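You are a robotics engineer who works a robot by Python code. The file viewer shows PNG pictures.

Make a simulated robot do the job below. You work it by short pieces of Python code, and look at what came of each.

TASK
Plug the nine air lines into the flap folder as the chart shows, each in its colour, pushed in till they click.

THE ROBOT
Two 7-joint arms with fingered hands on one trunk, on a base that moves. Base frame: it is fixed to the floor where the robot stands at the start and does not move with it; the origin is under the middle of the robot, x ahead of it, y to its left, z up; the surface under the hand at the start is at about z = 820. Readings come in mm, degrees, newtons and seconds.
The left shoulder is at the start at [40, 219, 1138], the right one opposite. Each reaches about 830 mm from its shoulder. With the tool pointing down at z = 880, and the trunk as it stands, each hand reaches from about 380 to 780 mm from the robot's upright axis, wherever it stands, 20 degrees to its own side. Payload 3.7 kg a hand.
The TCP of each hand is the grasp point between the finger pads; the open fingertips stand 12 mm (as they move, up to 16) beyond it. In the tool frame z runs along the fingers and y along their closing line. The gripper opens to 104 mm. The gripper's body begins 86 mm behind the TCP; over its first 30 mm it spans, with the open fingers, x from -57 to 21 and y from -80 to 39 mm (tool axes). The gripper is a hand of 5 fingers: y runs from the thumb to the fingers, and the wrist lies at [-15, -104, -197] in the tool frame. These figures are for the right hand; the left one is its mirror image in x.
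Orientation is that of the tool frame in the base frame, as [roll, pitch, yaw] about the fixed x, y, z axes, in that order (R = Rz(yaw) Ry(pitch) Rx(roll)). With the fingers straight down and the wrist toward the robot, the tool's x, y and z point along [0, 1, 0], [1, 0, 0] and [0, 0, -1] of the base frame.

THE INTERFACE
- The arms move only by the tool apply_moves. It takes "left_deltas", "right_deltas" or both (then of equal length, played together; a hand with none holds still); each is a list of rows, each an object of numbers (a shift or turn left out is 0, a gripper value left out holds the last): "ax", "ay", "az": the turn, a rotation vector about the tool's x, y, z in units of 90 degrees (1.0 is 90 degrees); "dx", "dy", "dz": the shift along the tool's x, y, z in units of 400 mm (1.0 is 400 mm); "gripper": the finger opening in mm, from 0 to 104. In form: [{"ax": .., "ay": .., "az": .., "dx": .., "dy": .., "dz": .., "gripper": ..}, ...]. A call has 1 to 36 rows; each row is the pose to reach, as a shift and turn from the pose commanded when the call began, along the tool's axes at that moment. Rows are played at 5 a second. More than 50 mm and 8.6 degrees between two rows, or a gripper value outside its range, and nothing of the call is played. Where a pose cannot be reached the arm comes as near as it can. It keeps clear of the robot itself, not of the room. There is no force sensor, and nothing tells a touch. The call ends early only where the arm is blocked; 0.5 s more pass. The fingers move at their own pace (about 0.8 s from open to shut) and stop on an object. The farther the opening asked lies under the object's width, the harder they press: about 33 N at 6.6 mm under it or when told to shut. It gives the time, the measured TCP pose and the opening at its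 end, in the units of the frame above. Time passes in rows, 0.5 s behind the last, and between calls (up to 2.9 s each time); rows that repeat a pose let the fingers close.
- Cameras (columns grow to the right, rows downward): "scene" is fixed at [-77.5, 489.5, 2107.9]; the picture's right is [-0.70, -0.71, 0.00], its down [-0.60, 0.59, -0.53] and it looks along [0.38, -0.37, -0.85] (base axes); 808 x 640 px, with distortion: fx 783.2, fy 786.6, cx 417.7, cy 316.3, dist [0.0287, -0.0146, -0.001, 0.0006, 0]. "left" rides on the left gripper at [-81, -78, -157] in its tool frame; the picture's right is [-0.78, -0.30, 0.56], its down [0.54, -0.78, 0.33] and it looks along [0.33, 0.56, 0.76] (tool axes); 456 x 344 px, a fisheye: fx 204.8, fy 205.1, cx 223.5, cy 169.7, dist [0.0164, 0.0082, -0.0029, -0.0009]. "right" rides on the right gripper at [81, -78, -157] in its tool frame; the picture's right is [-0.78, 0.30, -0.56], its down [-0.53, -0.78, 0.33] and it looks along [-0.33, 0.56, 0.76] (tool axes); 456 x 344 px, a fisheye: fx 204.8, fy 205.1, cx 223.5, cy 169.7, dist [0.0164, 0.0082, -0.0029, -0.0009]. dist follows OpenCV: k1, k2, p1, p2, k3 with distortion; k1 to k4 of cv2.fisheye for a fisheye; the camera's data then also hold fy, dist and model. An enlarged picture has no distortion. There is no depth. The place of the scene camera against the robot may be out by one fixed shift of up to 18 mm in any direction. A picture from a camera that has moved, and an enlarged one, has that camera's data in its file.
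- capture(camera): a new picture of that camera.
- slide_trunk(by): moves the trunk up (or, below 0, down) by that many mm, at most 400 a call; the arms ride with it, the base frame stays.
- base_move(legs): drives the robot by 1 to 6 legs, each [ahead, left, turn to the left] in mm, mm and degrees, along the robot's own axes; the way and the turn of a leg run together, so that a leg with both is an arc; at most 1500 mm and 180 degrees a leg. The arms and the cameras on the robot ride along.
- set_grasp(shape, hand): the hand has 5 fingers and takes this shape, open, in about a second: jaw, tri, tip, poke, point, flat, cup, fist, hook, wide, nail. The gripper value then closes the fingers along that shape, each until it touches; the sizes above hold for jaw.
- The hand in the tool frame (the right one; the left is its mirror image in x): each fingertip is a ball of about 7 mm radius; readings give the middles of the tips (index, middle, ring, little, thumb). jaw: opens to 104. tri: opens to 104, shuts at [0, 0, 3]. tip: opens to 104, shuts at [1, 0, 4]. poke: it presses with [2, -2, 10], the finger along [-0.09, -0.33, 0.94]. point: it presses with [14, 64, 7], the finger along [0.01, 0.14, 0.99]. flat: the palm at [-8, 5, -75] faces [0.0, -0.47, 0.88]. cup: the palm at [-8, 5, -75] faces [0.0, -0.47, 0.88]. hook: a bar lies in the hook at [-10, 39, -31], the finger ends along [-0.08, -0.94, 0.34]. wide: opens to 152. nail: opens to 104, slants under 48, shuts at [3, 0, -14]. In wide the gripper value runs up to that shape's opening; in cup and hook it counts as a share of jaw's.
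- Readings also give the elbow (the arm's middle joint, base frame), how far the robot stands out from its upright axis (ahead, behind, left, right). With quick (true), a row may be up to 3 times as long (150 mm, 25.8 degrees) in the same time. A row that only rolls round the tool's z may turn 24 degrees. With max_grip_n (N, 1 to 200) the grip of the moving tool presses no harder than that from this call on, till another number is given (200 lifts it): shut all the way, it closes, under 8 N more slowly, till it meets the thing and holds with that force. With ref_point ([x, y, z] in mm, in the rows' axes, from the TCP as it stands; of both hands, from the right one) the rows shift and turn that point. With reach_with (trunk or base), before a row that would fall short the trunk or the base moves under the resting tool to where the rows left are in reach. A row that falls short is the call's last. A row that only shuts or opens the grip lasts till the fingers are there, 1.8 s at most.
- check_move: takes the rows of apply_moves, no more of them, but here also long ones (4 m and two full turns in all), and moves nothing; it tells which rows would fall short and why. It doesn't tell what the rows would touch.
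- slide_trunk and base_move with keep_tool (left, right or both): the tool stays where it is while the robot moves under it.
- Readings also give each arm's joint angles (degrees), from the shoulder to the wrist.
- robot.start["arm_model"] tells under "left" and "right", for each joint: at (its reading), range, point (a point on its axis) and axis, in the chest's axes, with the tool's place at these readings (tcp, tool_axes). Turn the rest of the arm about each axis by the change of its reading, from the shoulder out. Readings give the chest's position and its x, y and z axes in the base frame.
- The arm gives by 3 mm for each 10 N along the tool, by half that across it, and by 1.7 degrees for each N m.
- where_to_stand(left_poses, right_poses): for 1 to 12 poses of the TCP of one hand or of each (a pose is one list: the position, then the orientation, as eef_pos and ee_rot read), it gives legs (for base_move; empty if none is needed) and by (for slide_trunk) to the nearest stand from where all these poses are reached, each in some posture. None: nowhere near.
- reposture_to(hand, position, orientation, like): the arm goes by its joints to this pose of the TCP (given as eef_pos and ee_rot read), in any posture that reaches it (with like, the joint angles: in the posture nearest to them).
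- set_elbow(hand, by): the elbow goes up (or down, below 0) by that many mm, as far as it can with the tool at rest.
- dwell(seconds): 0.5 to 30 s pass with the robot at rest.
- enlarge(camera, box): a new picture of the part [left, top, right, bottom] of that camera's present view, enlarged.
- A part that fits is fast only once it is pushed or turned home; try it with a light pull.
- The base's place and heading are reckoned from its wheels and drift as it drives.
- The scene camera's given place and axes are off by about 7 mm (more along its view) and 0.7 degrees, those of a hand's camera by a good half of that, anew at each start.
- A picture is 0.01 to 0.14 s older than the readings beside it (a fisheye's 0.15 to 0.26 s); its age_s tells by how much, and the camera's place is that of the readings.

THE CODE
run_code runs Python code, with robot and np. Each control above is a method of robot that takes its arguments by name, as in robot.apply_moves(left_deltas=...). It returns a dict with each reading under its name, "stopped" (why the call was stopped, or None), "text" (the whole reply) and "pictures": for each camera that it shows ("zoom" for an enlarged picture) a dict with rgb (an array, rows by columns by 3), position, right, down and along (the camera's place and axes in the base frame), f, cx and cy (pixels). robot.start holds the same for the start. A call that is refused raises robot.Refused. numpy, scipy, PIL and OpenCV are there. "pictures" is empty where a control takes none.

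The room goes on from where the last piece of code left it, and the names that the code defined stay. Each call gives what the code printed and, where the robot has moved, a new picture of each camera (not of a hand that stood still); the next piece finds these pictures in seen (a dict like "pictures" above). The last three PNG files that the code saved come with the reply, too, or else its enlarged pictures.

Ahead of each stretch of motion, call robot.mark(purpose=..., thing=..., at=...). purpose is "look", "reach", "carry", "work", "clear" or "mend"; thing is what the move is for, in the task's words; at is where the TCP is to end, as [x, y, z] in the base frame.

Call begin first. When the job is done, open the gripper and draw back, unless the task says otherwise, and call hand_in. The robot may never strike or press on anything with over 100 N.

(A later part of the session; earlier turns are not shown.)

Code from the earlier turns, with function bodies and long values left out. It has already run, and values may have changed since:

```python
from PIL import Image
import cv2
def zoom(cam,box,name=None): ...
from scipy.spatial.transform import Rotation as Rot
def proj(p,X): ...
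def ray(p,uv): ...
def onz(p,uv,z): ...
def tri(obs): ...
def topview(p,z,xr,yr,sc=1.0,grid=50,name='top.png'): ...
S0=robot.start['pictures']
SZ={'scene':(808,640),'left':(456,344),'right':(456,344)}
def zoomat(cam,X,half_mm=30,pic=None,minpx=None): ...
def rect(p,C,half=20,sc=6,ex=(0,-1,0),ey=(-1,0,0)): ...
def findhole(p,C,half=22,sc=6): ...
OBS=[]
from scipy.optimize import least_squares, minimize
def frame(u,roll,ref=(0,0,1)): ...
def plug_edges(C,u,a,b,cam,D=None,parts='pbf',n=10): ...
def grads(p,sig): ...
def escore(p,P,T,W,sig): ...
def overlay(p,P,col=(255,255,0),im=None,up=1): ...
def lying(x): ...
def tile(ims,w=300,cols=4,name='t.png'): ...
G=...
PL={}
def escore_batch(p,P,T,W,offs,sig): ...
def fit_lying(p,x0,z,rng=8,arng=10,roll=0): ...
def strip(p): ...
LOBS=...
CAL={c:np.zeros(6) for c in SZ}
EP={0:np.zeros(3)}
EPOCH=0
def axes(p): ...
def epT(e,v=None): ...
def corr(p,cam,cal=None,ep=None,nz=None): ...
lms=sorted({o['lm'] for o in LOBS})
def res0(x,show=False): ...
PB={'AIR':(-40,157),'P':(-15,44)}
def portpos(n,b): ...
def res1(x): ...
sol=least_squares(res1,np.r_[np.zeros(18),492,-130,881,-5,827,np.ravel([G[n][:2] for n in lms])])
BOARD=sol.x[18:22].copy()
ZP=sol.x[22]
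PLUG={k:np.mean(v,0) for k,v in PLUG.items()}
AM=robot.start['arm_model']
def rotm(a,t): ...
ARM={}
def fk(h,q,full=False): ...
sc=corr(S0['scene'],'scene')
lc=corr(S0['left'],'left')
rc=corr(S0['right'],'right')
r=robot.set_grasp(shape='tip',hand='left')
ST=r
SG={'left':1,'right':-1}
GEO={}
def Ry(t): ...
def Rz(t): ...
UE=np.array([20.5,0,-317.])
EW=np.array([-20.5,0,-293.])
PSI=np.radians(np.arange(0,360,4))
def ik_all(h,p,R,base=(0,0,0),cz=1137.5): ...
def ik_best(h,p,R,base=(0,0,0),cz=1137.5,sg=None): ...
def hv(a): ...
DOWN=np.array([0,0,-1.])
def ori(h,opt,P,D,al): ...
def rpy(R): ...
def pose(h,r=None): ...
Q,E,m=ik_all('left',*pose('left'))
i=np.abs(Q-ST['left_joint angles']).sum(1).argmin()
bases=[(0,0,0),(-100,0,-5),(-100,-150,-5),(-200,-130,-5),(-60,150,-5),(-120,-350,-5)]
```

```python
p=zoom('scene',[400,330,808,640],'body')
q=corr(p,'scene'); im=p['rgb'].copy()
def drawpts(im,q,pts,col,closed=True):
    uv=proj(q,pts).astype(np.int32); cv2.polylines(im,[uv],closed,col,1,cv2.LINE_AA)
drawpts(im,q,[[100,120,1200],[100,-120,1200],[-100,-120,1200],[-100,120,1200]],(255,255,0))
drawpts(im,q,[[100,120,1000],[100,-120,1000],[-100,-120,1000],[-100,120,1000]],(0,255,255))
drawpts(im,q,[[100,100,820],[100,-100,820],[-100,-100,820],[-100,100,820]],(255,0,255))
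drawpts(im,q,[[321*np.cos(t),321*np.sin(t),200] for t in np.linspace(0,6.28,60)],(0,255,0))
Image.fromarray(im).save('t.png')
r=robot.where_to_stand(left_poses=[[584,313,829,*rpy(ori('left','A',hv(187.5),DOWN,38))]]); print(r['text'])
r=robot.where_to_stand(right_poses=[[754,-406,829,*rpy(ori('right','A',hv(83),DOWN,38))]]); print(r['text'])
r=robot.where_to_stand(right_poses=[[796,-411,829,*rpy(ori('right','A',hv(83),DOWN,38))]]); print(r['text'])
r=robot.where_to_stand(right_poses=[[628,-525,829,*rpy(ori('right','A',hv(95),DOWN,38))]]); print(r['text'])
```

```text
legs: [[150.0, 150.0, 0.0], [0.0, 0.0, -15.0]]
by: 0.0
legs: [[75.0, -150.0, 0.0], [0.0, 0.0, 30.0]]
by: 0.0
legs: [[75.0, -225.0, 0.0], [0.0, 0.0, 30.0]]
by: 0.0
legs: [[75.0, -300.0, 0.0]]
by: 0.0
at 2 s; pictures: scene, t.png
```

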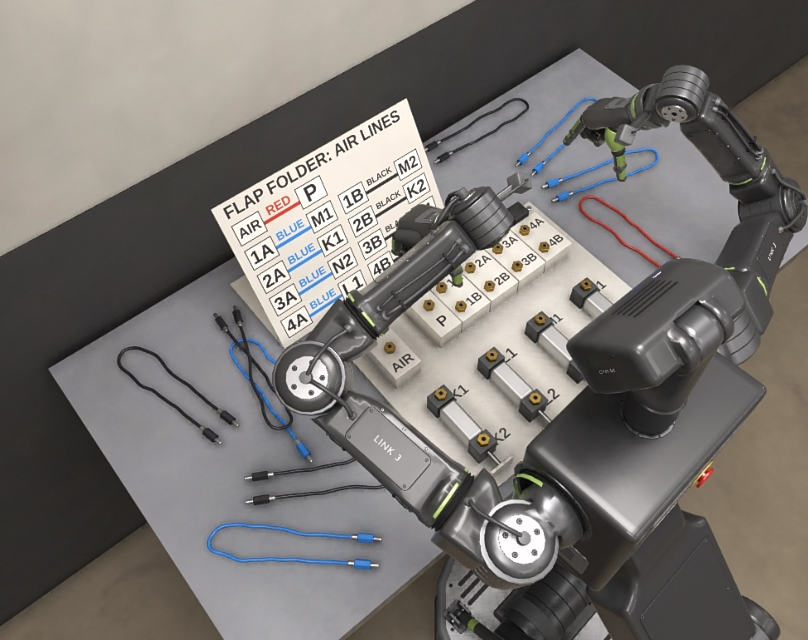

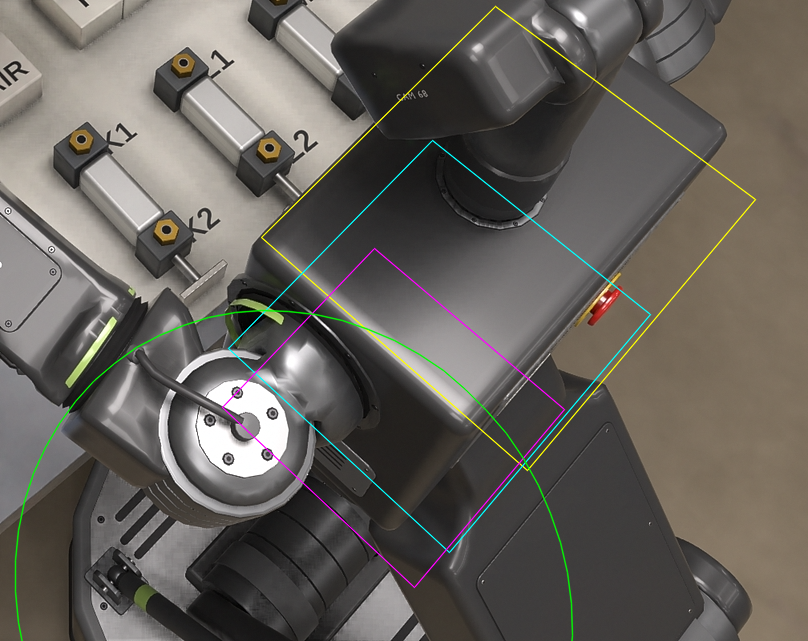

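```python
from scipy.spatial.transform import Slerp, RotationSpline
from scipy.interpolate import PchipInterpolator
CMD={h:pose(h) for h in ARM}
STOP=0
def base_now(r=None):
    r=r or ST; return np.array(r['robot x, y, heading'])-[0.6,-1.3,0],r['chest position'][2]
def path(p0,R0,wps,step=32,astep=6.5,ease=True,minrows=1):
    """wps: list of (p,R); a smooth path through them, eased at both ends"""
    Ps=[np.array(p0,float)]+[np.array(w[0],float) for w in wps]; Rs=Rot.from_matrix([R0]+[w[1] for w in wps])
    c=[0]
    for i in range(1,len(Ps)): c.append(c[-1]+max(np.linalg.norm(Ps[i]-Ps[i-1])/step,np.degrees((Rs[i]*Rs[i-1].inv()).magnitude())/astep,0.05))
    c=np.array(c); fp=PchipInterpolator(c,np.array(Ps)); fr=Slerp(c,Rs)
    s=np.linspace(0,c[-1],400); X=fp(s); RR=fr(s)
    ds=np.maximum(np.linalg.norm(np.diff(X,axis=0),axis=1)/step,np.degrees((RR[1:]*RR[:-1].inv()).magnitude())/astep)+1e-9
    L=np.r_[0,np.cumsum(ds)]; tot=L[-1]
    n=max(int(np.ceil(tot+(1.5 if ease and tot>1.5 else 0))),minrows)
    w=np.ones(n)
    if ease and n>=4: w[0]=0.55; w[-1]=0.35; w[-2]=0.7
    u=np.cumsum(w)/w.sum()*tot; si=np.clip(np.interp(u,L,s),0,c[-1])
    return [(fp(t),fr(t).as_matrix()) for t in si]
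def rows_of(h,pts,grip=None,start=None):
    p0,R0=start or CMD[h]; out=[]
    for i,(p,R) in enumerate(pts):
        d=R0.T@(p-p0)/400; a=Rot.from_matrix(R0.T@R).as_rotvec(degrees=True)/90
        row=dict(dx=d[0],dy=d[1],dz=d[2],ax=a[0],ay=a[1],az=a[2])
        if grip is not None:
            g=grip[i] if hasattr(grip,'__len__') else grip
            if g is not None: row['gripper']=g
        out.append({k:float(v) for k,v in row.items()})
    return out
def simik(h,pts,q0=None,base=None,cz=None,verbose=True):
    b,z=base_now(); base=b if base is None else base; cz=cz or z
    q=np.array(ST[h+'_joint angles'] if q0 is None else q0); ms=[];js=[];Es=[]
    for p,R in pts:
        r=ik_all(h,p,R,base,cz)
        if r is None: ms.append(-99); js.append(0); Es.append(np.full(3,np.nan)); continue
        Q,E,m=r; dq=np.linalg.norm(Q-q,axis=1); i=(dq*0.5+np.maximum(dq-30,0)*2+1.0*np.maximum(25-m,0)+5*np.maximum(3-m,0)).argmin()
        js.append(np.abs(Q[i]-q).max()); q=Q[i]; ms.append(m[i]); Es.append(E[i])
    if verbose: print(h,len(pts),'rows; margins',np.round(ms).astype(int).tolist(),'maxjump',round(max(js)),'q',q.round(0),'elbow',np.round(Es[-1]))
    return q,np.array(ms),max(js)
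def check(h,pts):
    r=robot.check_move(**{h+'_deltas':rows_of(h,pts)[:36]}); print(r['text']); return r
def brief(r,hs):
    print('t',r['time'],'stopped',r['stopped'])
    for h in hs:
        p,R=pose(h,r); pc,Rc=CMD[h]
        print(h,p,'err',(p-pc).round(1),Rot.from_matrix(R@Rc.T).as_rotvec(degrees=True).round(1),'gap',r[h+'_finger_gap'],'tips',r[h+'_fingertips'][0],r[h+'_fingertips'][4],'q',np.round(r[h+'_joint angles']).astype(int).tolist(),'elbow',r[h+'_elbow'],'cz',r['chest position'][2])
def play(moves,**kw):
    """moves: {hand:(pts,grip)}"""
    global ST,STOP
    n=max(len(v[0]) for v in moves.values()); mv={}
    for h,(pts,g) in moves.items():
        g=list(g) if hasattr(g,'__len__') else [g]*len(pts)
        mv[h]=(list(pts)+[pts[-1]]*(n-len(pts)),g+[g[-1]]*(n-len(g)))
    nch=int(np.ceil(n/36)); per=int(np.ceil(n/nch))
    for i in range(0,n,per):
        r=robot.apply_moves(**{h+'_deltas':rows_of(h,v[0][i:i+per],v[1][i:i+per]) for h,v in mv.items()},**kw)
        ST=r; STOP+=1
        for h,v in mv.items(): CMD[h]=v[0][i:i+per][-1]
        bad=[h for h in mv if np.linalg.norm(pose(h)[0]-CMD[h][0])>12]
        if r['stopped'] or bad:
            print('!!',r['text']); brief(r,mv)
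            for h in mv: CMD[h]=pose(h)
            raise RuntimeError('move stopped')
    brief(r,mv); return r
def go(h,wps,grip=None,step=32,astep=6.5,minrows=1,ease=True,**kw):
    return play({h:(path(*CMD[h],wps,step,astep,ease,minrows),grip)},**kw)
UP=np.array([0,0,1.])
AL=38
v=PLUG['bLBa']; Rg=ori('left','A',hv(v[2]),DOWN,AL); pg=np.array([v[0],v[1],ZP])
pts=path(*CMD['left'],[(pg+70*UP,Rg)])
q,_,_=simik('left',pts); check('left',pts)
for az in(60,75,90,105,120):
    Ri=ori('left','A',DOWN,-hv(az),AL); k=portpos('K1',BOARD)
    print(az); simik('left',path(pg,Rg,[(pg+70*UP,Rg),(k+60*UP,Ri),(k+15*UP,Ri)]),q)
for az in(120,135,150,165,180):
    Ri=ori('left','A',DOWN,-hv(az),AL); k=portpos('2A',BOARD)
    print(az); simik('left',path(pg,Rg,[(pg+70*UP,Rg),(k+100*UP,Ri),(k+15*UP,Ri)]),q)
```

```text
left 15 rows; margins [19, 27, 21, 16, 11, 8, 6, 6, 6, 8, 11, 15, 20, 24, 26] maxjump 23 q [ 76.  97. -96. 118. 137. -60. -37.] elbow [  25.  539. 1140.]
every row is in reach
left fingertips at the last pose, as now bent (base frame): [[292.0, 239.0, 897.0], [278.0, 309.0, 927.0], [290.0, 324.0, 924.0], [298.0, 332.0, 921.0], [217.0, 329.0, 898.0]]
60
left 31 rows; margins [26, 25, 23, 19, 16, 14, 12, 20, 24, 25, 26, 26, 25, 24, 23, 21, 20, 18, 18, 18, 18, 17, 17, 16, 16, 15, 15, 11, 10, 8, 7] maxjump 30 q [  72.   26.  -83.   83.  133. -103. -165.] elbow [ 322.  340. 1050.]
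75
left 30 rows; margins [26, 25, 23, 20, 18, 15, 14, 22, 26, 28, 30, 30, 30, 28, 26, 24, 23, 28, 27, 25, 23, 24, 24, 24, 24, 24, 23, 21, 19, 18] maxjump 39 q [  66.   33.  -75.   93.  131.  -93. -154.] elbow [ 295.  378. 1028.]
90
left 28 rows; margins [26, 25, 23, 21, 19, 17, 16, 15, 21, 26, 26, 26, 26, 27, 26, 24, 29, 28, 27, 26, 26, 25, 25, 25, 25, 26, 25, 29] maxjump 24 q [  53.   38.  -60.  103.  122.  -86. -141.] elbow [255. 402. 988.]
105
left 26 rows; margins [26, 25, 23, 21, 20, 19, 18, 18, 17, 21, 21, 21, 21, 21, 21, 22, 21, 24, 25, 25, 24, 24, 24, 28, 31, 28] maxjump 37 q [  48.   45.  -57.  113.  117.  -72. -130.] elbow [224. 432. 986.]
120
left 25 rows; margins [26, 25, 24, 23, 22, 21, 21, 20, 18, 17, 16, 15, 15, 14, 14, 15, 15, 16, 17, 17, 18, 18, 18, 20, 19] maxjump 19 q [  37.   48.  -49.  123.  105.  -62. -116.] elbow [188. 445. 967.]
120
left 28 rows; margins [26, 25, 24, 22, 22, 21, 20, 19, 19, 19, 20, 22, 24, 25, 24, 24, 25, 26, 27, 30, 26, 24, 23, 23, 23, 23, 23, 23] maxjump 23 q [  60.    0.  -61.   67.   98.  -62. -122.] elbow [321. 204. 988.]
135
left 28 rows; margins [26, 25, 24, 24, 22, 19, 17, 16, 15, 15, 16, 18, 20, 22, 25, 29, 30, 30, 30, 31, 30, 26, 26, 25, 25, 27, 27, 24] maxjump 43 q [ 58.   5. -66.  80.  83. -48. -97.] elbow [316. 228. 979.]
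150
left 27 rows; margins [26, 25, 24, 23, 20, 17, 14, 13, 12, 12, 13, 14, 16, 19, 22, 26, 30, 34, 38, 34, 31, 30, 29, 29, 29, 29, 29] maxjump 16 q [ 61.   6. -74.  89.  57. -40. -62.] elbow [320. 237. 987.]
165
left 27 rows; margins [26, 25, 24, 22, 18, 15, 12, 10, 9, 9, 10, 11, 13, 16, 19, 22, 26, 31, 35, 32, 29, 27, 27, 27, 27, 27, 27] maxjump 17 q [ 64.   4. -81.  94.  31. -45. -26.] elbow [ 327.  225. 1000.]
180
left 26 rows; margins [26, 25, 25, 20, 16, 12, 9, 7, 7, 7, 8, 9, 12, 15, 19, 23, 28, 32, 30, 25, 22, 21, 22, 22, 22, 22] maxjump 21 q [ 67.  -1. -86.  93.  16. -58.  -3.] elbow [ 332.  195. 1015.]
at 2 s; pictures: scene
```

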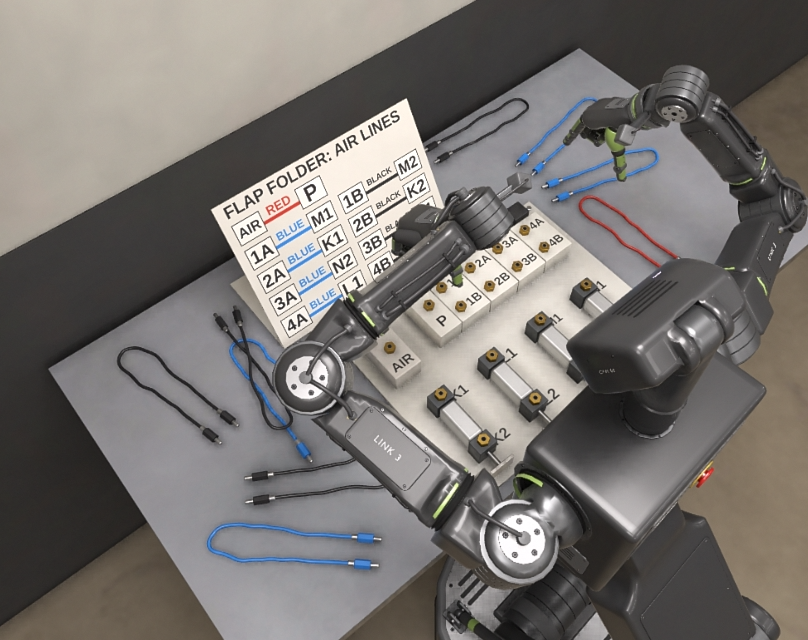

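```python
robot.mark(purpose='reach',thing='blue air line (2A-K1), first plug',at=pg.round().tolist())
pts=path(*CMD['left'],[(pg+60*UP,Rg)])
r=play({'left':(pts,list(np.linspace(100,30,len(pts)-2))+[30,30])})
print(r['left_fingertips'])
for c in('left','scene'):
    p=zoomat(c,pg+25*UP,60)
```

```text
t 5.4 stopped None
left [255.5 284.8 888.2] err [ 0.2  1.1 -0.7] [-0.1 -0.2 -0.2] gap 28.5 tips [0.1, 21.0, 4.6] [0.1, -23.2, 3.2] q [50, 96, -74, 116, 140, -57, -42] elbow [33.0, 538.1, 1148.4] cz 1138.3
[[0.1, 21.0, 4.6], [8.6, -4.6, -46.9], [24.8, -6.9, -55.0], [37.1, -8.7, -61.4], [0.1, -23.2, 3.2]]
at 5 s; pictures: scene, left, 116_zoom.png, 118_zoom.png
```

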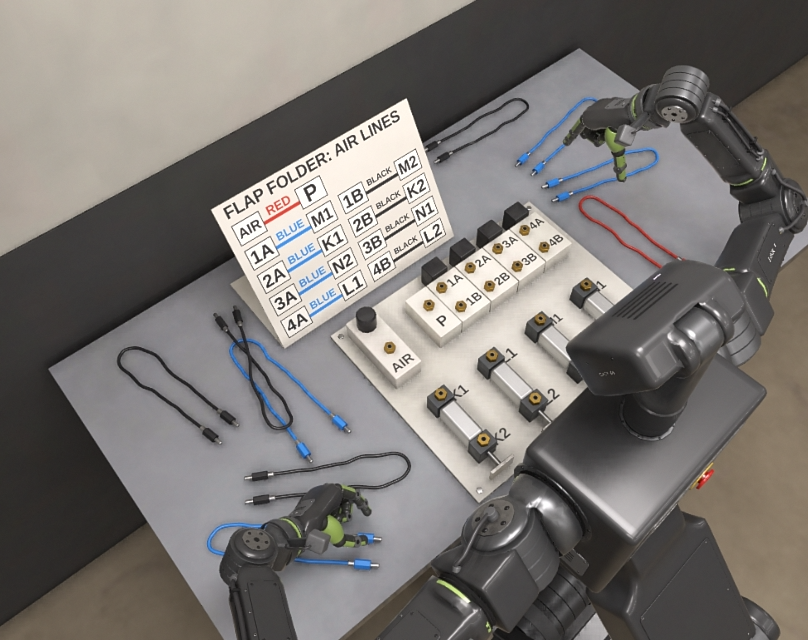

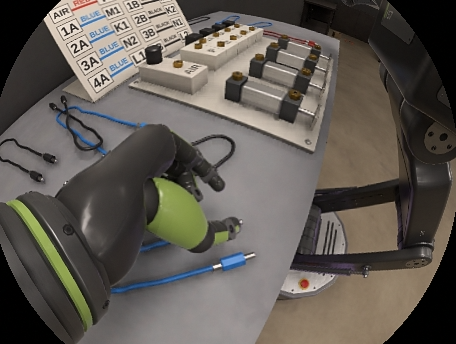

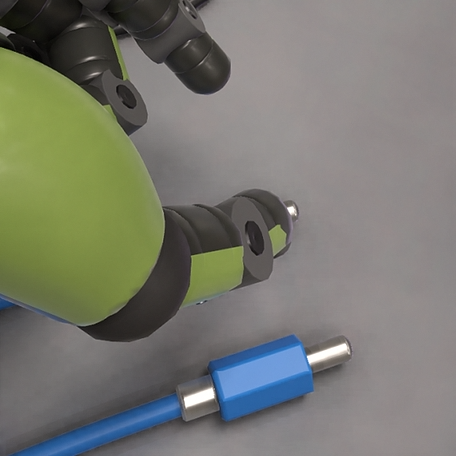

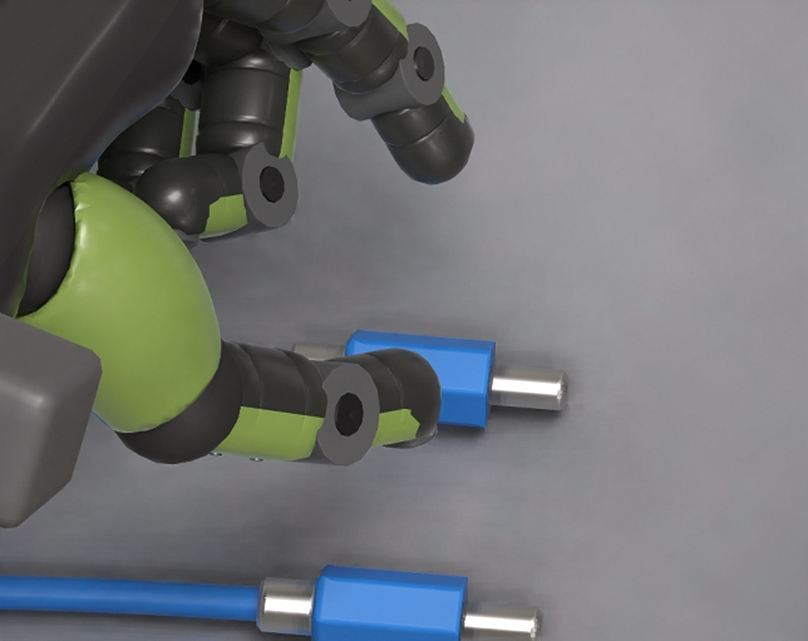

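```python
DONE=set()
def cp(p,cam): return corr(p,cam,None,epT(EPOCH))
def toW(X):
    R,t=epT(EPOCH); return np.asarray(X)@R.T+t
def toB(X):
    R,t=epT(EPOCH); return (np.asarray(X)-t)@R
def cap(cam): return robot.capture(camera=cam)['pictures'][cam]
def zoomw(cam,X,half,pic):
    """zoom on a world point; returns raw picture and corrected picture"""
    q=cp(pic,cam); uv=proj(q,X)[0]; W,H=SZ[cam]
    d=np.array(X)-q['position']; ca=d@q['along']/np.linalg.norm(d)
    if not(3<uv[0]<W-3 and 3<uv[1]<H-3) or ca<0.45: return None,None
    h=max(half*pic['f']/np.linalg.norm(d),30 if cam=='scene' else 16)
    box=[int(max(uv[0]-h,0)),int(max(uv[1]-h,0)),int(min(uv[0]+h,W)),int(min(uv[1]+h,H))]
    try: p=robot.enlarge(camera=cam,box=box)['pictures']['zoom']
    except robot.Refused as e: return None,None
    return p,cp(p,cam)
def obs_ports(cam,names=None,pic=None,maxd=700,ims=None):
    pic=pic or cap(cam); out=[]
    for n in names or [n for n in PB if n not in DONE]:
        X=portpos(n,BOARD); d=cp(pic,cam)['position']-X
        if cam!='scene' and (np.linalg.norm(d)>maxd or d[2]/np.linalg.norm(d)<0.2): continue
        p,q=zoomw(cam,X,25,pic)
        if p is None: continue
        uv,im,dd=findhole(q,X)
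        if ims is not None:
            im=im.copy(); cv2.putText(im,n,(3,20),0,0.7,(255,255,255),2); ims.append(im)
        if uv is not None and dd[0]>8.9 and dd[1]<10.7: out.append(dict(port=n,cam=cam,p=strip(p),uv=uv,t=STOP,ep=EPOCH,d=dd))
    return out
def obs_plug(cam,nm,pic=None,ims=None,rng=6,arng=5,g=None):
    pic=pic or cap(cam); g=PLUG[nm] if g is None else g; X=np.array([g[0],g[1],ZP])
    p,q=zoomw(cam,X,38,pic)
    if p is None: return None
    x,sc=fit_lying(q,g,ZP,rng,arng)
    if ims is not None:
        im=overlay(q,plug_edges(*lying([x[0],x[1],np.radians(x[2]),ZP]),q['position'])[0]); cv2.putText(im,nm+' '+cam,(3,20),0,0.7,(255,255,255),2); ims.append(im)
    print(nm,cam,x.round(1),round(sc,2))
    return dict(lm=nm,cam=cam,p=strip(p),uv=proj(q,[x[0],x[1],ZP])[0],t=STOP,ep=EPOCH,x=x,sc=sc)
def fit_ball(q,C,toward,rr=(6.2,9.2),rng=5,span=75):
    """circle fit to the end of a fingertip; toward = 3D direction in which the finger ends"""
    v=C-q['position']; v/=np.linalg.norm(v); a=toward-(toward@v)*v; a/=np.linalg.norm(a); b=np.cross(v,a)
    th=np.radians(np.linspace(-span,span,30)); N=np.cos(th)[:,None]*a+np.sin(th)[:,None]*b; T=np.cross(v,N)
    ppm=np.linalg.norm(proj(q,C+a)-proj(q,C)); g=np.arange(-rng,rng+.01,0.2); offs=np.array([i*a+j*b for i in g for j in g]); best=(-1,)
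    for r_ in np.arange(rr[0],rr[1]+.01,0.2):
        sc=escore_batch(q,C+r_*N,T,np.ones(30),offs,round(max(0.2*ppm,0.9),1)); i=sc.argmax()
        if sc[i]>best[0]: best=(sc[i],C+offs[i],r_,C+offs[i]+r_*N)
    return best
ims=[]; new=obs_ports('left',ims=ims); print([(o['port'],o['d'].round(1)) for o in new])
OBS+=new
tile(ims,160,8,'a.png')
ims=[]; picl=cap('left'); pics=cap('scene')
o=obs_plug('left','bLBb',picl,ims); LOBS.append(o)
o=obs_plug('scene','bLBb',pics,ims); LOBS.append(o)
PLUG['bLAb']=np.array([455,175,185.])
o=obs_plug('scene','bLAb',pics,ims,rng=25,arng=20); PLUG['bLAb']=o['x']
pT,RT=pose('left')
for cam,pic in(('left',picl),('scene',pics)):
  for k,tw in((0,[0,-.5,.85]),(4,[0,.5,.85])):
    C=toW(pT+RT@ST['left_fingertips'][k]); p,q=zoomw(cam,C,22,pic)
    sc,C2,r_,P=fit_ball(q,C,RT@tw); print(cam,k,round(sc,2),r_,(RT.T@(C2-C)).round(2)); ims.append(overlay(q,P))
tile(ims,400,4,'b.png')
```

```text
[('AIR', array([ 9.7, 10. ])), ('P', array([ 9.9, 10.5])), ('1A', array([ 9.9, 10.6])), ('1B', array([ 9.9, 10.4])), ('K1', array([ 9.8, 10. ])), ('K2', array([9.8, 9.9])), ('2B', array([10. , 10.7])), ('L1', array([ 9.9, 10.2])), ('L2', array([ 9.9, 10.2])), ('M2', array([ 9.9, 10.5]))]
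bLBb left [ 226.4  314.2 -139.6] 0.7
bLBb scene [ 228.   315.5 -139.3] 0.69
bLAb scene [437.7 178.4 181.8] 0.66
left 0 0.99 6.6000000000000005 [-3.66  3.66 -0.37]
left 4 0.9 8.400000000000002 [-2.59  3.53  0.15]
scene 0 0.98 7.000000000000001 [-1.63  4.12 -0.28]
scene 4 0.91 8.200000000000003 [-1.01  3.11 -0.27]
at 5 s; pictures: a.png, b.png
```

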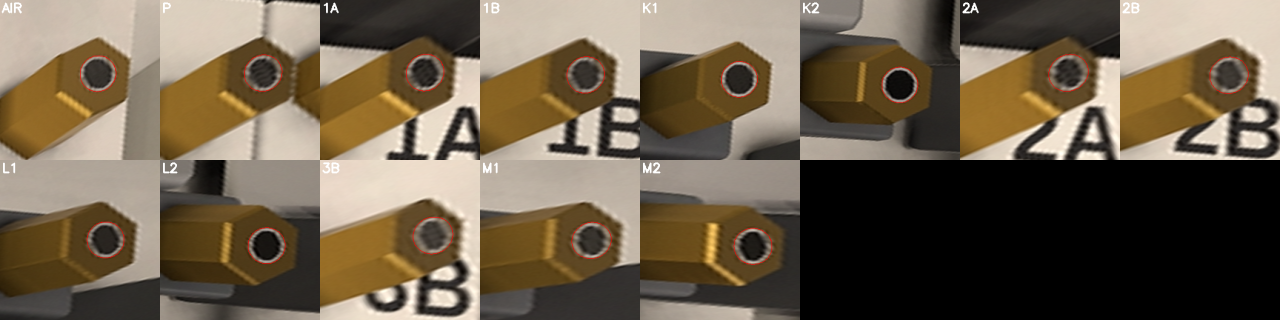

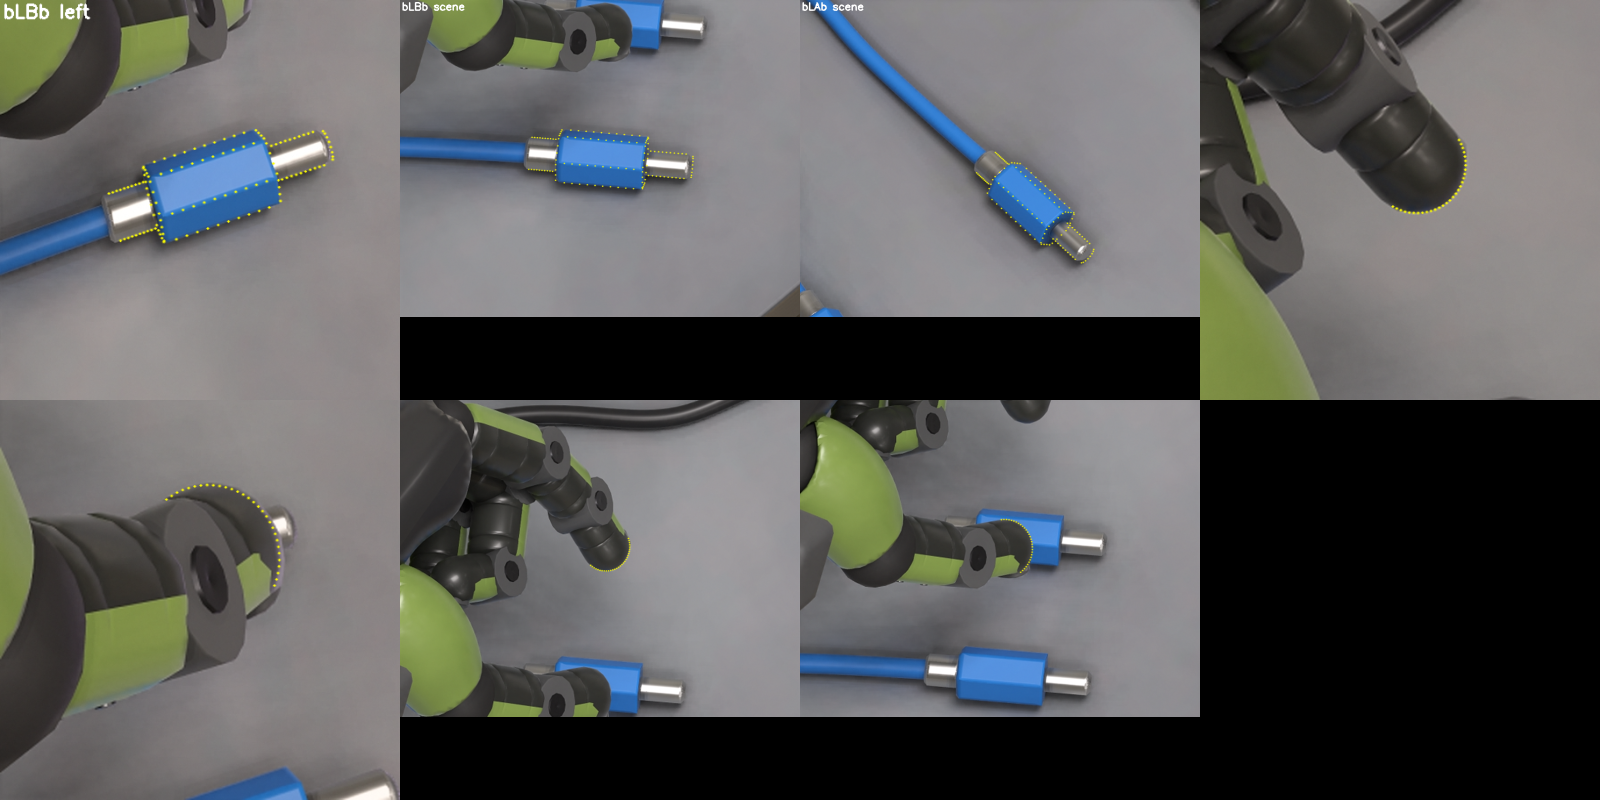

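```python
TOBS=[]
def obs_tips(h,cam,pic=None,ims=None,which=(0,4),thr=0.8):
    pic=pic or cap(cam); pT,RT=pose(h); out=[]
    for k in which:
        tw=[0,-.4,.9] if k==0 else [0,.4,.9]
        Cb=pT+RT@ST[h+'_fingertips'][k]; C=toW(Cb); p,q=zoomw(cam,C,22,pic)
        if p is None: continue
        sc,C2,r_,P=fit_ball(q,C,RT@tw,rr=(6.6,7.0) if k==0 else (8.0,8.6),rng=6); print(h,cam,k,round(sc,2),round(r_,1),(RT.T@(C2-C)).round(2))
        if ims is not None: ims.append(overlay(q,P))
        if sc>thr: out.append(dict(tip=(h,k),cam=cam,p=strip(p),uv=proj(q,C2)[0],t=STOP,ep=EPOCH,X=Cb,R=RT))
    return out
ims=[]
TOBS+=obs_tips('left','left',picl,ims)+obs_tips('left','scene',pics,ims)+obs_tips('right','scene',pics,ims)+obs_tips('right','right',None,ims)
tile(ims,300,4)
def BA(show=True):
    global BOARD,ZP
    al=OBS+LOBS+TOBS
    for o in al: o.setdefault('ep',0); o['v']=axes(o['p']).T@ray(o['p'],o['uv'])
    lm=sorted({o['lm'] for o in LOBS if len({(k['cam'],k['t'] if k['cam']!='scene' else 0) for k in LOBS if k['lm']==o['lm']})>1})
    al=[o for o in al if 'lm' not in o or o['lm'] in lm]
    key=lambda o:(o['cam'],tuple(np.round(o['p']['position'],2)))
    gs=sorted({key(o) for o in al if o['cam']!='scene'}); tips=sorted({o['tip'] for o in TOBS}); eps=sorted({o['ep'] for o in al}-{0})
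    ts=sorted({(o['tip'],o['t']) for o in TOBS})
    grp={}
    for o in al: grp.setdefault((key(o),o['ep'] if o['cam']!='scene' else 0),[]).append(o)
    def unpack(x):
        cal={c:x[6*i:6*i+6] for i,c in enumerate(SZ)}; k=23
        L={n:np.array([*x[k+2*i:k+2*i+2],x[22]]) for i,n in enumerate(lm)}; k+=2*len(lm)
        N={g:x[k+6*i:k+6*i+6] for i,g in enumerate(gs)}; k+=6*len(gs)
        T={g:x[k+3*i:k+3*i+3] for i,g in enumerate(tips)}; k+=3*len(tips)
        TN={g:x[k+3*i:k+3*i+3] for i,g in enumerate(ts)}; k+=3*len(ts)
        E={e:x[k+3*i:k+3*i+3] for i,e in enumerate(eps)}; E[0]=np.zeros(3)
        return cal,x[18:22],L,N,T,TN,E
    def f(x,rep=False):
        cal,b,L,N,T,TN,E=unpack(x); r=[]; ET={e:epT(e,v) for e,v in E.items()}
        Rb=Rz(np.radians(b[3])); PP={n:Rb@[*PB[n],0]+b[:3] for n in PB}
        for (g,e),os in grp.items():
            q=corr(os[0]['p'],g[0],cal[g[0]],ET[e],N.get(g)); A=axes(q)
            X=np.array([PP[o['port']] if 'port' in o else L[o['lm']] if 'lm' in o else ET[o['ep']][0]@(o['X']+o['R']@T[o['tip']]+TN[o['tip'],o['t']])+ET[o['ep']][1] for o in os])
            er=np.cross((X-q['position'])@A,np.array([o['v'] for o in os]))
            w=np.array([0.15 if 'port' in o else 0.3 for o in os]); r+=list((er/w[:,None]).ravel())
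            if rep and (np.linalg.norm(er,axis=1).max()>0.45): print(g,[(o.get('port',o.get('lm',o.get('tip'))),round(float(n),2)) for o,n in zip(os,np.linalg.norm(er,axis=1)) if n>0.45])
        for c in SZ: r+=list(cal[c]/([8,8,10,.6,.6,.6] if c=='scene' else [2.5,2.5,2.5,.3,.3,.3]))
        for v in N.values(): r+=list(v/[.25,.25,.25,.06,.06,.06])
        for v in T.values(): r+=list(v/1.0)
        for v in TN.values(): r+=list(v/0.5)
        for e in eps: r+=list(E[e]/[20,20,3])
        return np.array(r)
    x0=np.r_[np.ravel([CAL[c] for c in SZ]),BOARD,ZP,np.ravel([onz(corr(o['p'],o['cam']),o['uv'],ZP)[:2] for o in[[k for k in LOBS if k['lm']==n][0] for n in lm]]),np.zeros(6*len(gs)+3*len(tips)+3*len(ts)),np.ravel([EP[e] for e in eps])]
    s=least_squares(f,x0,loss='soft_l1',f_scale=2.5,max_nfev=25); f(s.x,show); cal,b,L,N,T,TN,E=unpack(s.x)
    sd=np.sqrt(np.diag(np.linalg.inv(s.jac.T@s.jac)))
    for c in SZ: CAL[c]=cal[c].copy()
    BOARD=b.copy(); ZP=s.x[22]
    for e in eps: EP[e]=E[e].copy()
    np.set_printoptions(suppress=True,linewidth=170)
    if show:
        print('cost',round(s.cost,1),'n',len(s.fun)); 
        for i,c in enumerate(SZ): print(c,CAL[c].round(2),sd[6*i:6*i+6].round(2))
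        print('board',BOARD.round(2),'ZP',round(ZP,2),sd[18:23].round(2)); print({k:v.round(2) for k,v in T.items()})
        print('noise rms',np.sqrt((np.array(list(N.values()))**2).mean(0)).round(2),{e:EP[e].round(2) for e in eps})
    return L
L=BA(); print({k:v.round(1) for k,v in L.items()})
```

```text
left left 0 0.99 6.8 [-3.65  3.9  -0.52]
left left 4 0.9 8.2 [-2.86  3.75  0.22]
left scene 0 0.98 7.0 [-1.62  4.07 -0.27]
left scene 4 0.88 8.2 [-1.05  3.22 -0.27]
right scene 0 0.85 7.0 [-1.74  1.36 -2.26]
right scene 4 0.79 8.0 [-2.09  1.64 -2.54]
right right 0 0.94 6.8 [-1.95  2.39 -2.91]
right right 4 0.64 8.2 [ 1.33 -1.57  0.81]
cost 21.1 n 315
scene [-1.11 11.34  6.16  0.37 -0.05  0.12] [1.35 1.16 0.8  0.04 0.06 0.06]
left [ 1.95  5.19  3.08 -0.    0.29  0.15] [0.55 0.66 0.59 0.05 0.06 0.07]
right [-0.61 -1.25 -6.57  0.12  0.21  0.09] [0.69 0.67 0.81 0.09 0.07 0.08]
board [ 488.05 -127.95  883.27   -5.12] ZP 828.64 [0.6  0.44 0.7  0.07 0.79]
{('left', 0): array([-0.36,  0.63,  0.08]), ('left', 4): array([-0.06,  0.06, -0.16]), ('right', 0): array([-0.06, -0.55, -0.74])}
noise rms [0.16 0.11 0.19 0.03 0.04 0.02] {}
{'bLAa': array([440.6, 260.6, 828.6]), 'bLBa': array([253.5, 286.7, 828.6]), 'bLBb': array([226.2, 318.6, 828.6]), 'bR1a': array([ 533.3, -515.6,  828.6]), 'bR1b': array([ 493.6, -501.9,  828.6]), 'bR2a': array([ 624.3, -523. ,  828.6]), 'bR2b': array([ 582.7, -527.1,  828.6]), 'kCa': array([457.2, 342.9, 828.6]), 'kCb': array([423.1, 367.3, 828.6]), 'kRa': array([ 792.9, -409.2,  828.6]), 'kRb': array([ 751.2, -404.3,  828.6])}
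at 5 s; pictures: t.png
```

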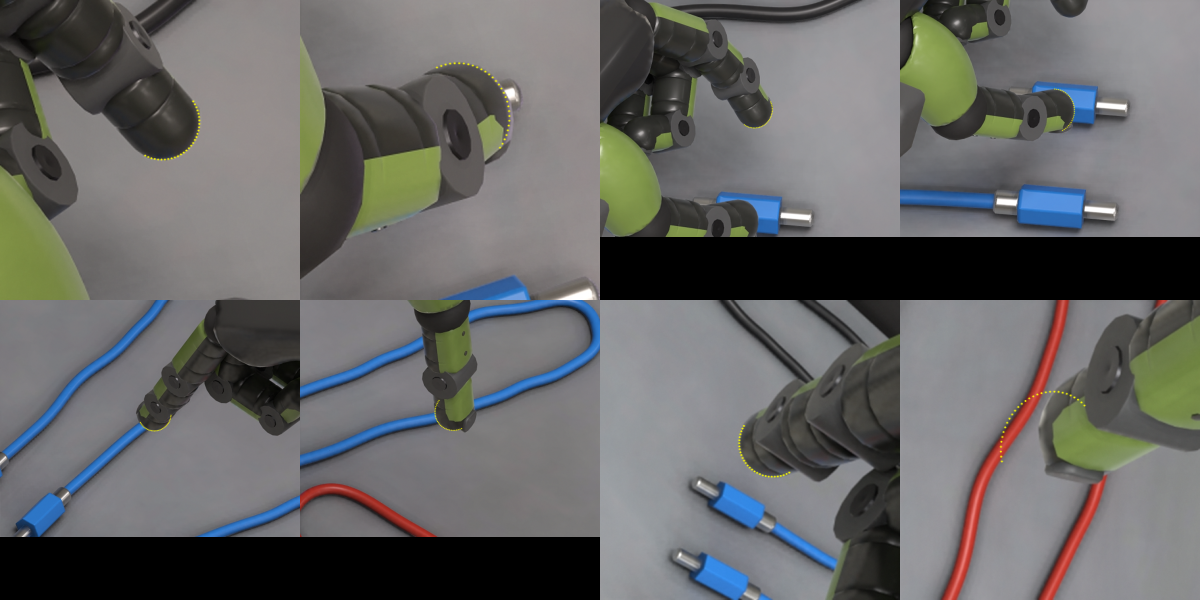

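```python
def refresh_plugs():
    for nm in set(o['lm'] for o in LOBS):
        if nm in L and nm in PLUG: PLUG[nm][:2]=L[nm][:2]
refresh_plugs()
def grasp_pose(h,v,opt='A',al=38,back=1.0,up=1.5):
    P=hv(v[2]); R=ori(h,opt,P,DOWN,al); C=np.array([v[0],v[1],ZP+up])-back*P
    p=C-R@[0,-0.4,3.9]; Re,t=epT(EPOCH)
    return toB(p),Re.T@R
pg,Rg=grasp_pose('left',PLUG['bLBa']); print(pg)
e=pose('left')[0]-CMD['left'][0]
r=go('left',[(pg+15*UP-0.5*e,Rg),(pg-0.5*e,Rg)],30,step=14)
print('to target',(pose('left')[0]-pg).round(1))
for c in('left','scene'): zoomw(c,pg,40,cap(c))
```

```text
[256.36819737 288.59850475 833.21638253]
t 7.7 stopped None
left [256.8 289.4 835. ] err [0.5 1.4 1.5] [-0.1 -0.2 -0.2] gap 28.6 tips [0.1, 21.0, 4.6] [0.1, -23.2, 3.2] q [46, 91, -78, 111, 140, -53, -50] elbow [49.9, 537.1, 1131.2] cz 1138.3
to target [0.4 0.8 1.8]
at 8 s; pictures: scene, left, 154_zoom.png, 156_zoom.png
```

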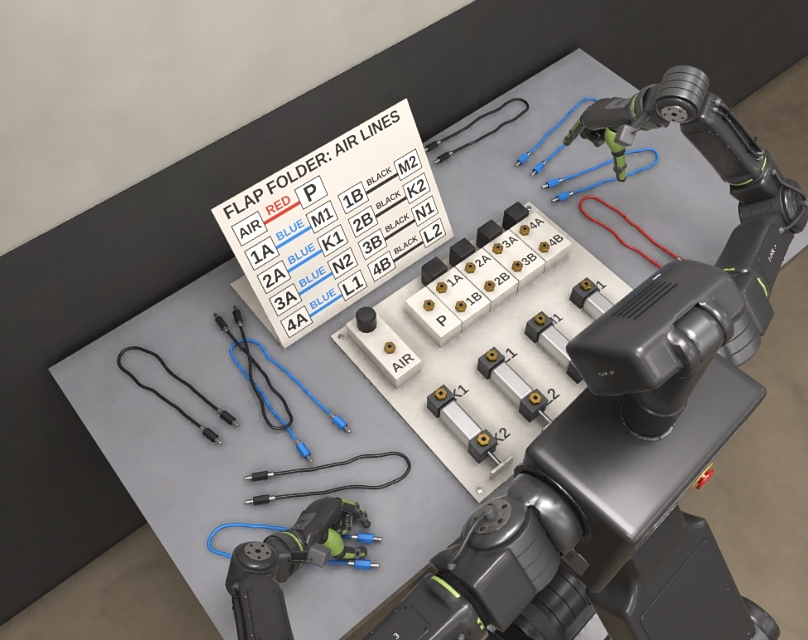

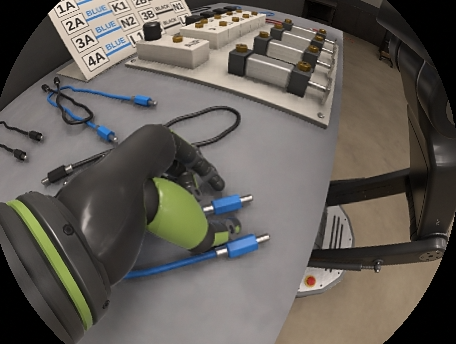

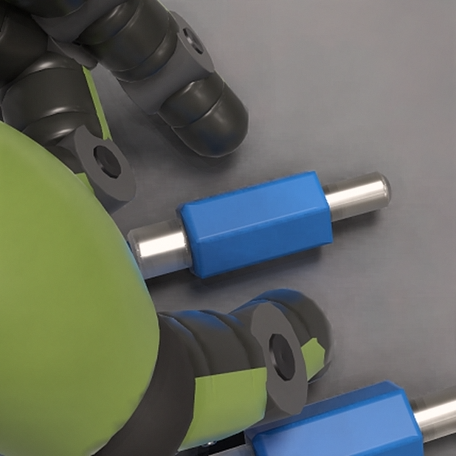

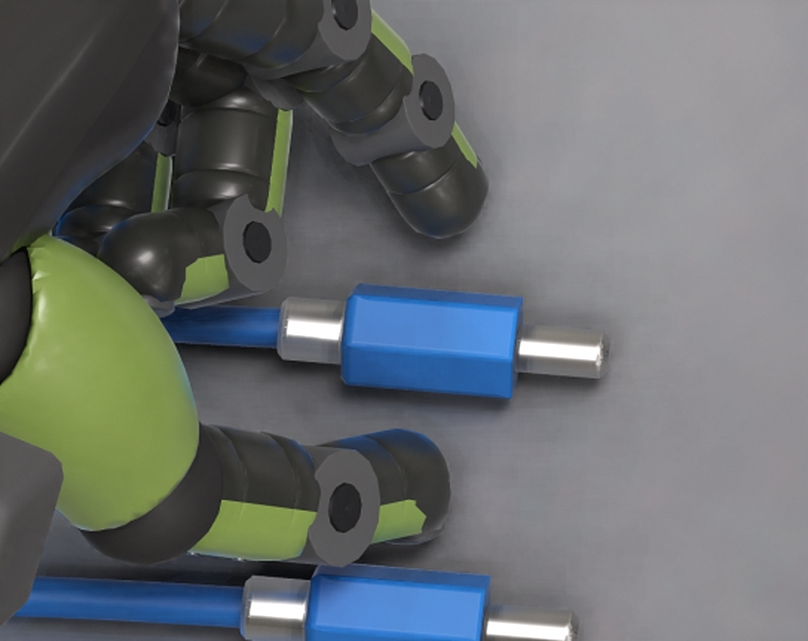

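```python
print(ST['left_fingertips'])
ims=[]; picl=cap('left'); pics=cap('scene')
OBS+=obs_ports('left',pic=picl)
for nm in('bLBa','bLBb','bLAa','bLAb'):
    o=obs_plug('left',nm,picl,ims)
    if o and o['sc']>0.6: LOBS.append(o)
o=obs_plug('scene','bLAb',pics,ims); LOBS.append(o)
TOBS+=obs_tips('left','left',picl,ims)+obs_tips('left','scene',pics,ims)
L=BA(); refresh_plugs(); pg,Rg=grasp_pose('left',PLUG['bLBa']); print(pg,pose('left')[0],CMD['left'][0])
tile(ims,300,5)
```

```text
[[0.1, 21.0, 4.6], [8.6, -4.6, -46.9], [24.8, -6.9, -55.0], [37.1, -8.7, -61.4], [0.1, -23.2, 3.2]]
bLBa left [ 253.3  285.8 -139.6] 0.69
bLBb left [ 225.6  318.1 -139.6] 0.68
bLAa left [441.8 259.5 172.1] 0.7
bLAb left [437.4 178.9 181.5] 0.6
bLAb scene [435.7 181.1 181.8] 0.65
left left 0 0.8 6.8 [-1.16  0.88  0.01]
left left 4 0.84 8.4 [-0.23 -0.3   0.23]
left scene 0 0.76 7.0 [-0.59  1.5  -0.08]
left scene 4 0.8 8.2 [ 0.14 -0.25 -0.04]
cost 28.7 n 360
scene [-1.27 11.37  5.74  0.37 -0.06  0.12] [1.34 1.12 0.75 0.04 0.06 0.06]
left [ 1.52  5.3   3.09 -0.05  0.28  0.15] [0.53 0.62 0.55 0.05 0.06 0.07]
right [-0.66 -1.59 -6.9   0.12  0.2   0.09] [0.67 0.65 0.77 0.09 0.07 0.08]
board [ 488.12 -127.56  883.64   -5.11] ZP 829.08 [0.58 0.4  0.67 0.07 0.71]
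{('left', 0): array([-0.21,  0.52, -0.1 ]), ('left', 4): array([ 0.28, -0.3 , -0.26]), ('right', 0): array([ 0.09, -0.38, -0.84])}
noise rms [0.24 0.16 0.27 0.06 0.04 0.02] {}
[256.38338572 288.94286034 833.65368463] [256.8 289.4 835. ] [256.25491012 288.0393993  833.54304081]
at 8 s; pictures: t.png
```

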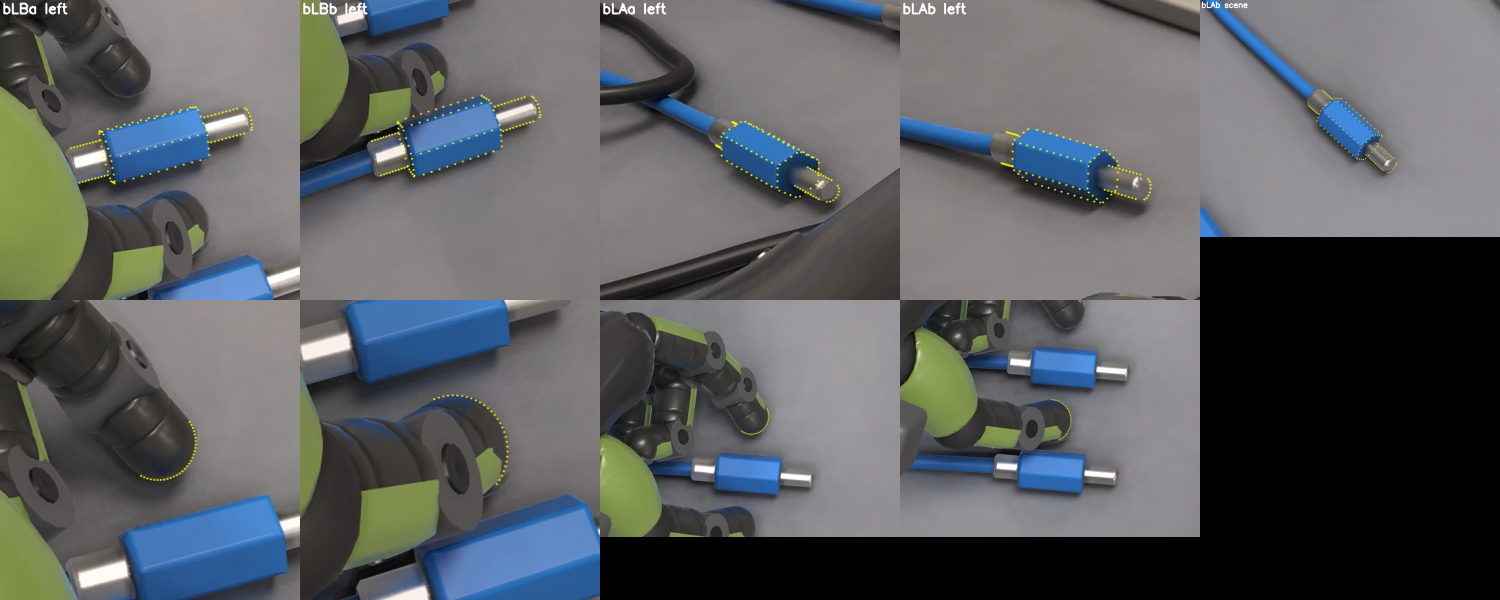

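```python
pc=CMD['left'][0]+(pg-pose('left')[0])*[0.5,0.5,1.1]
r=play({'left':([(pc,Rg)]*3,[26,20,0])})
print(r['left_fingertips'],(pose('left')[0]-pg).round(1))
for c in('left','scene'): zoomw(c,pg,40,cap(c))
```

```text
t 9.2 stopped None
left [256.6 287.9 834.3] err [0.6 0.1 2.2] [-0.1 -0.2 -0.2] gap 14.1 tips [-1.3, 8.9, 2.2] [-1.1, -7.6, -0.3] q [46, 91, -78, 111, 140, -53, -50] elbow [49.9, 537.1, 1131.2] cz 1138.3
[[-1.3, 8.9, 2.2], [9.0, -4.0, -53.5], [24.6, -6.9, -61.7], [36.1, -7.1, -68.3], [-1.1, -7.6, -0.3]] [ 0.2 -1.   0.6]
at 9 s; pictures: scene, left, 181_zoom.png, 183_zoom.png
```

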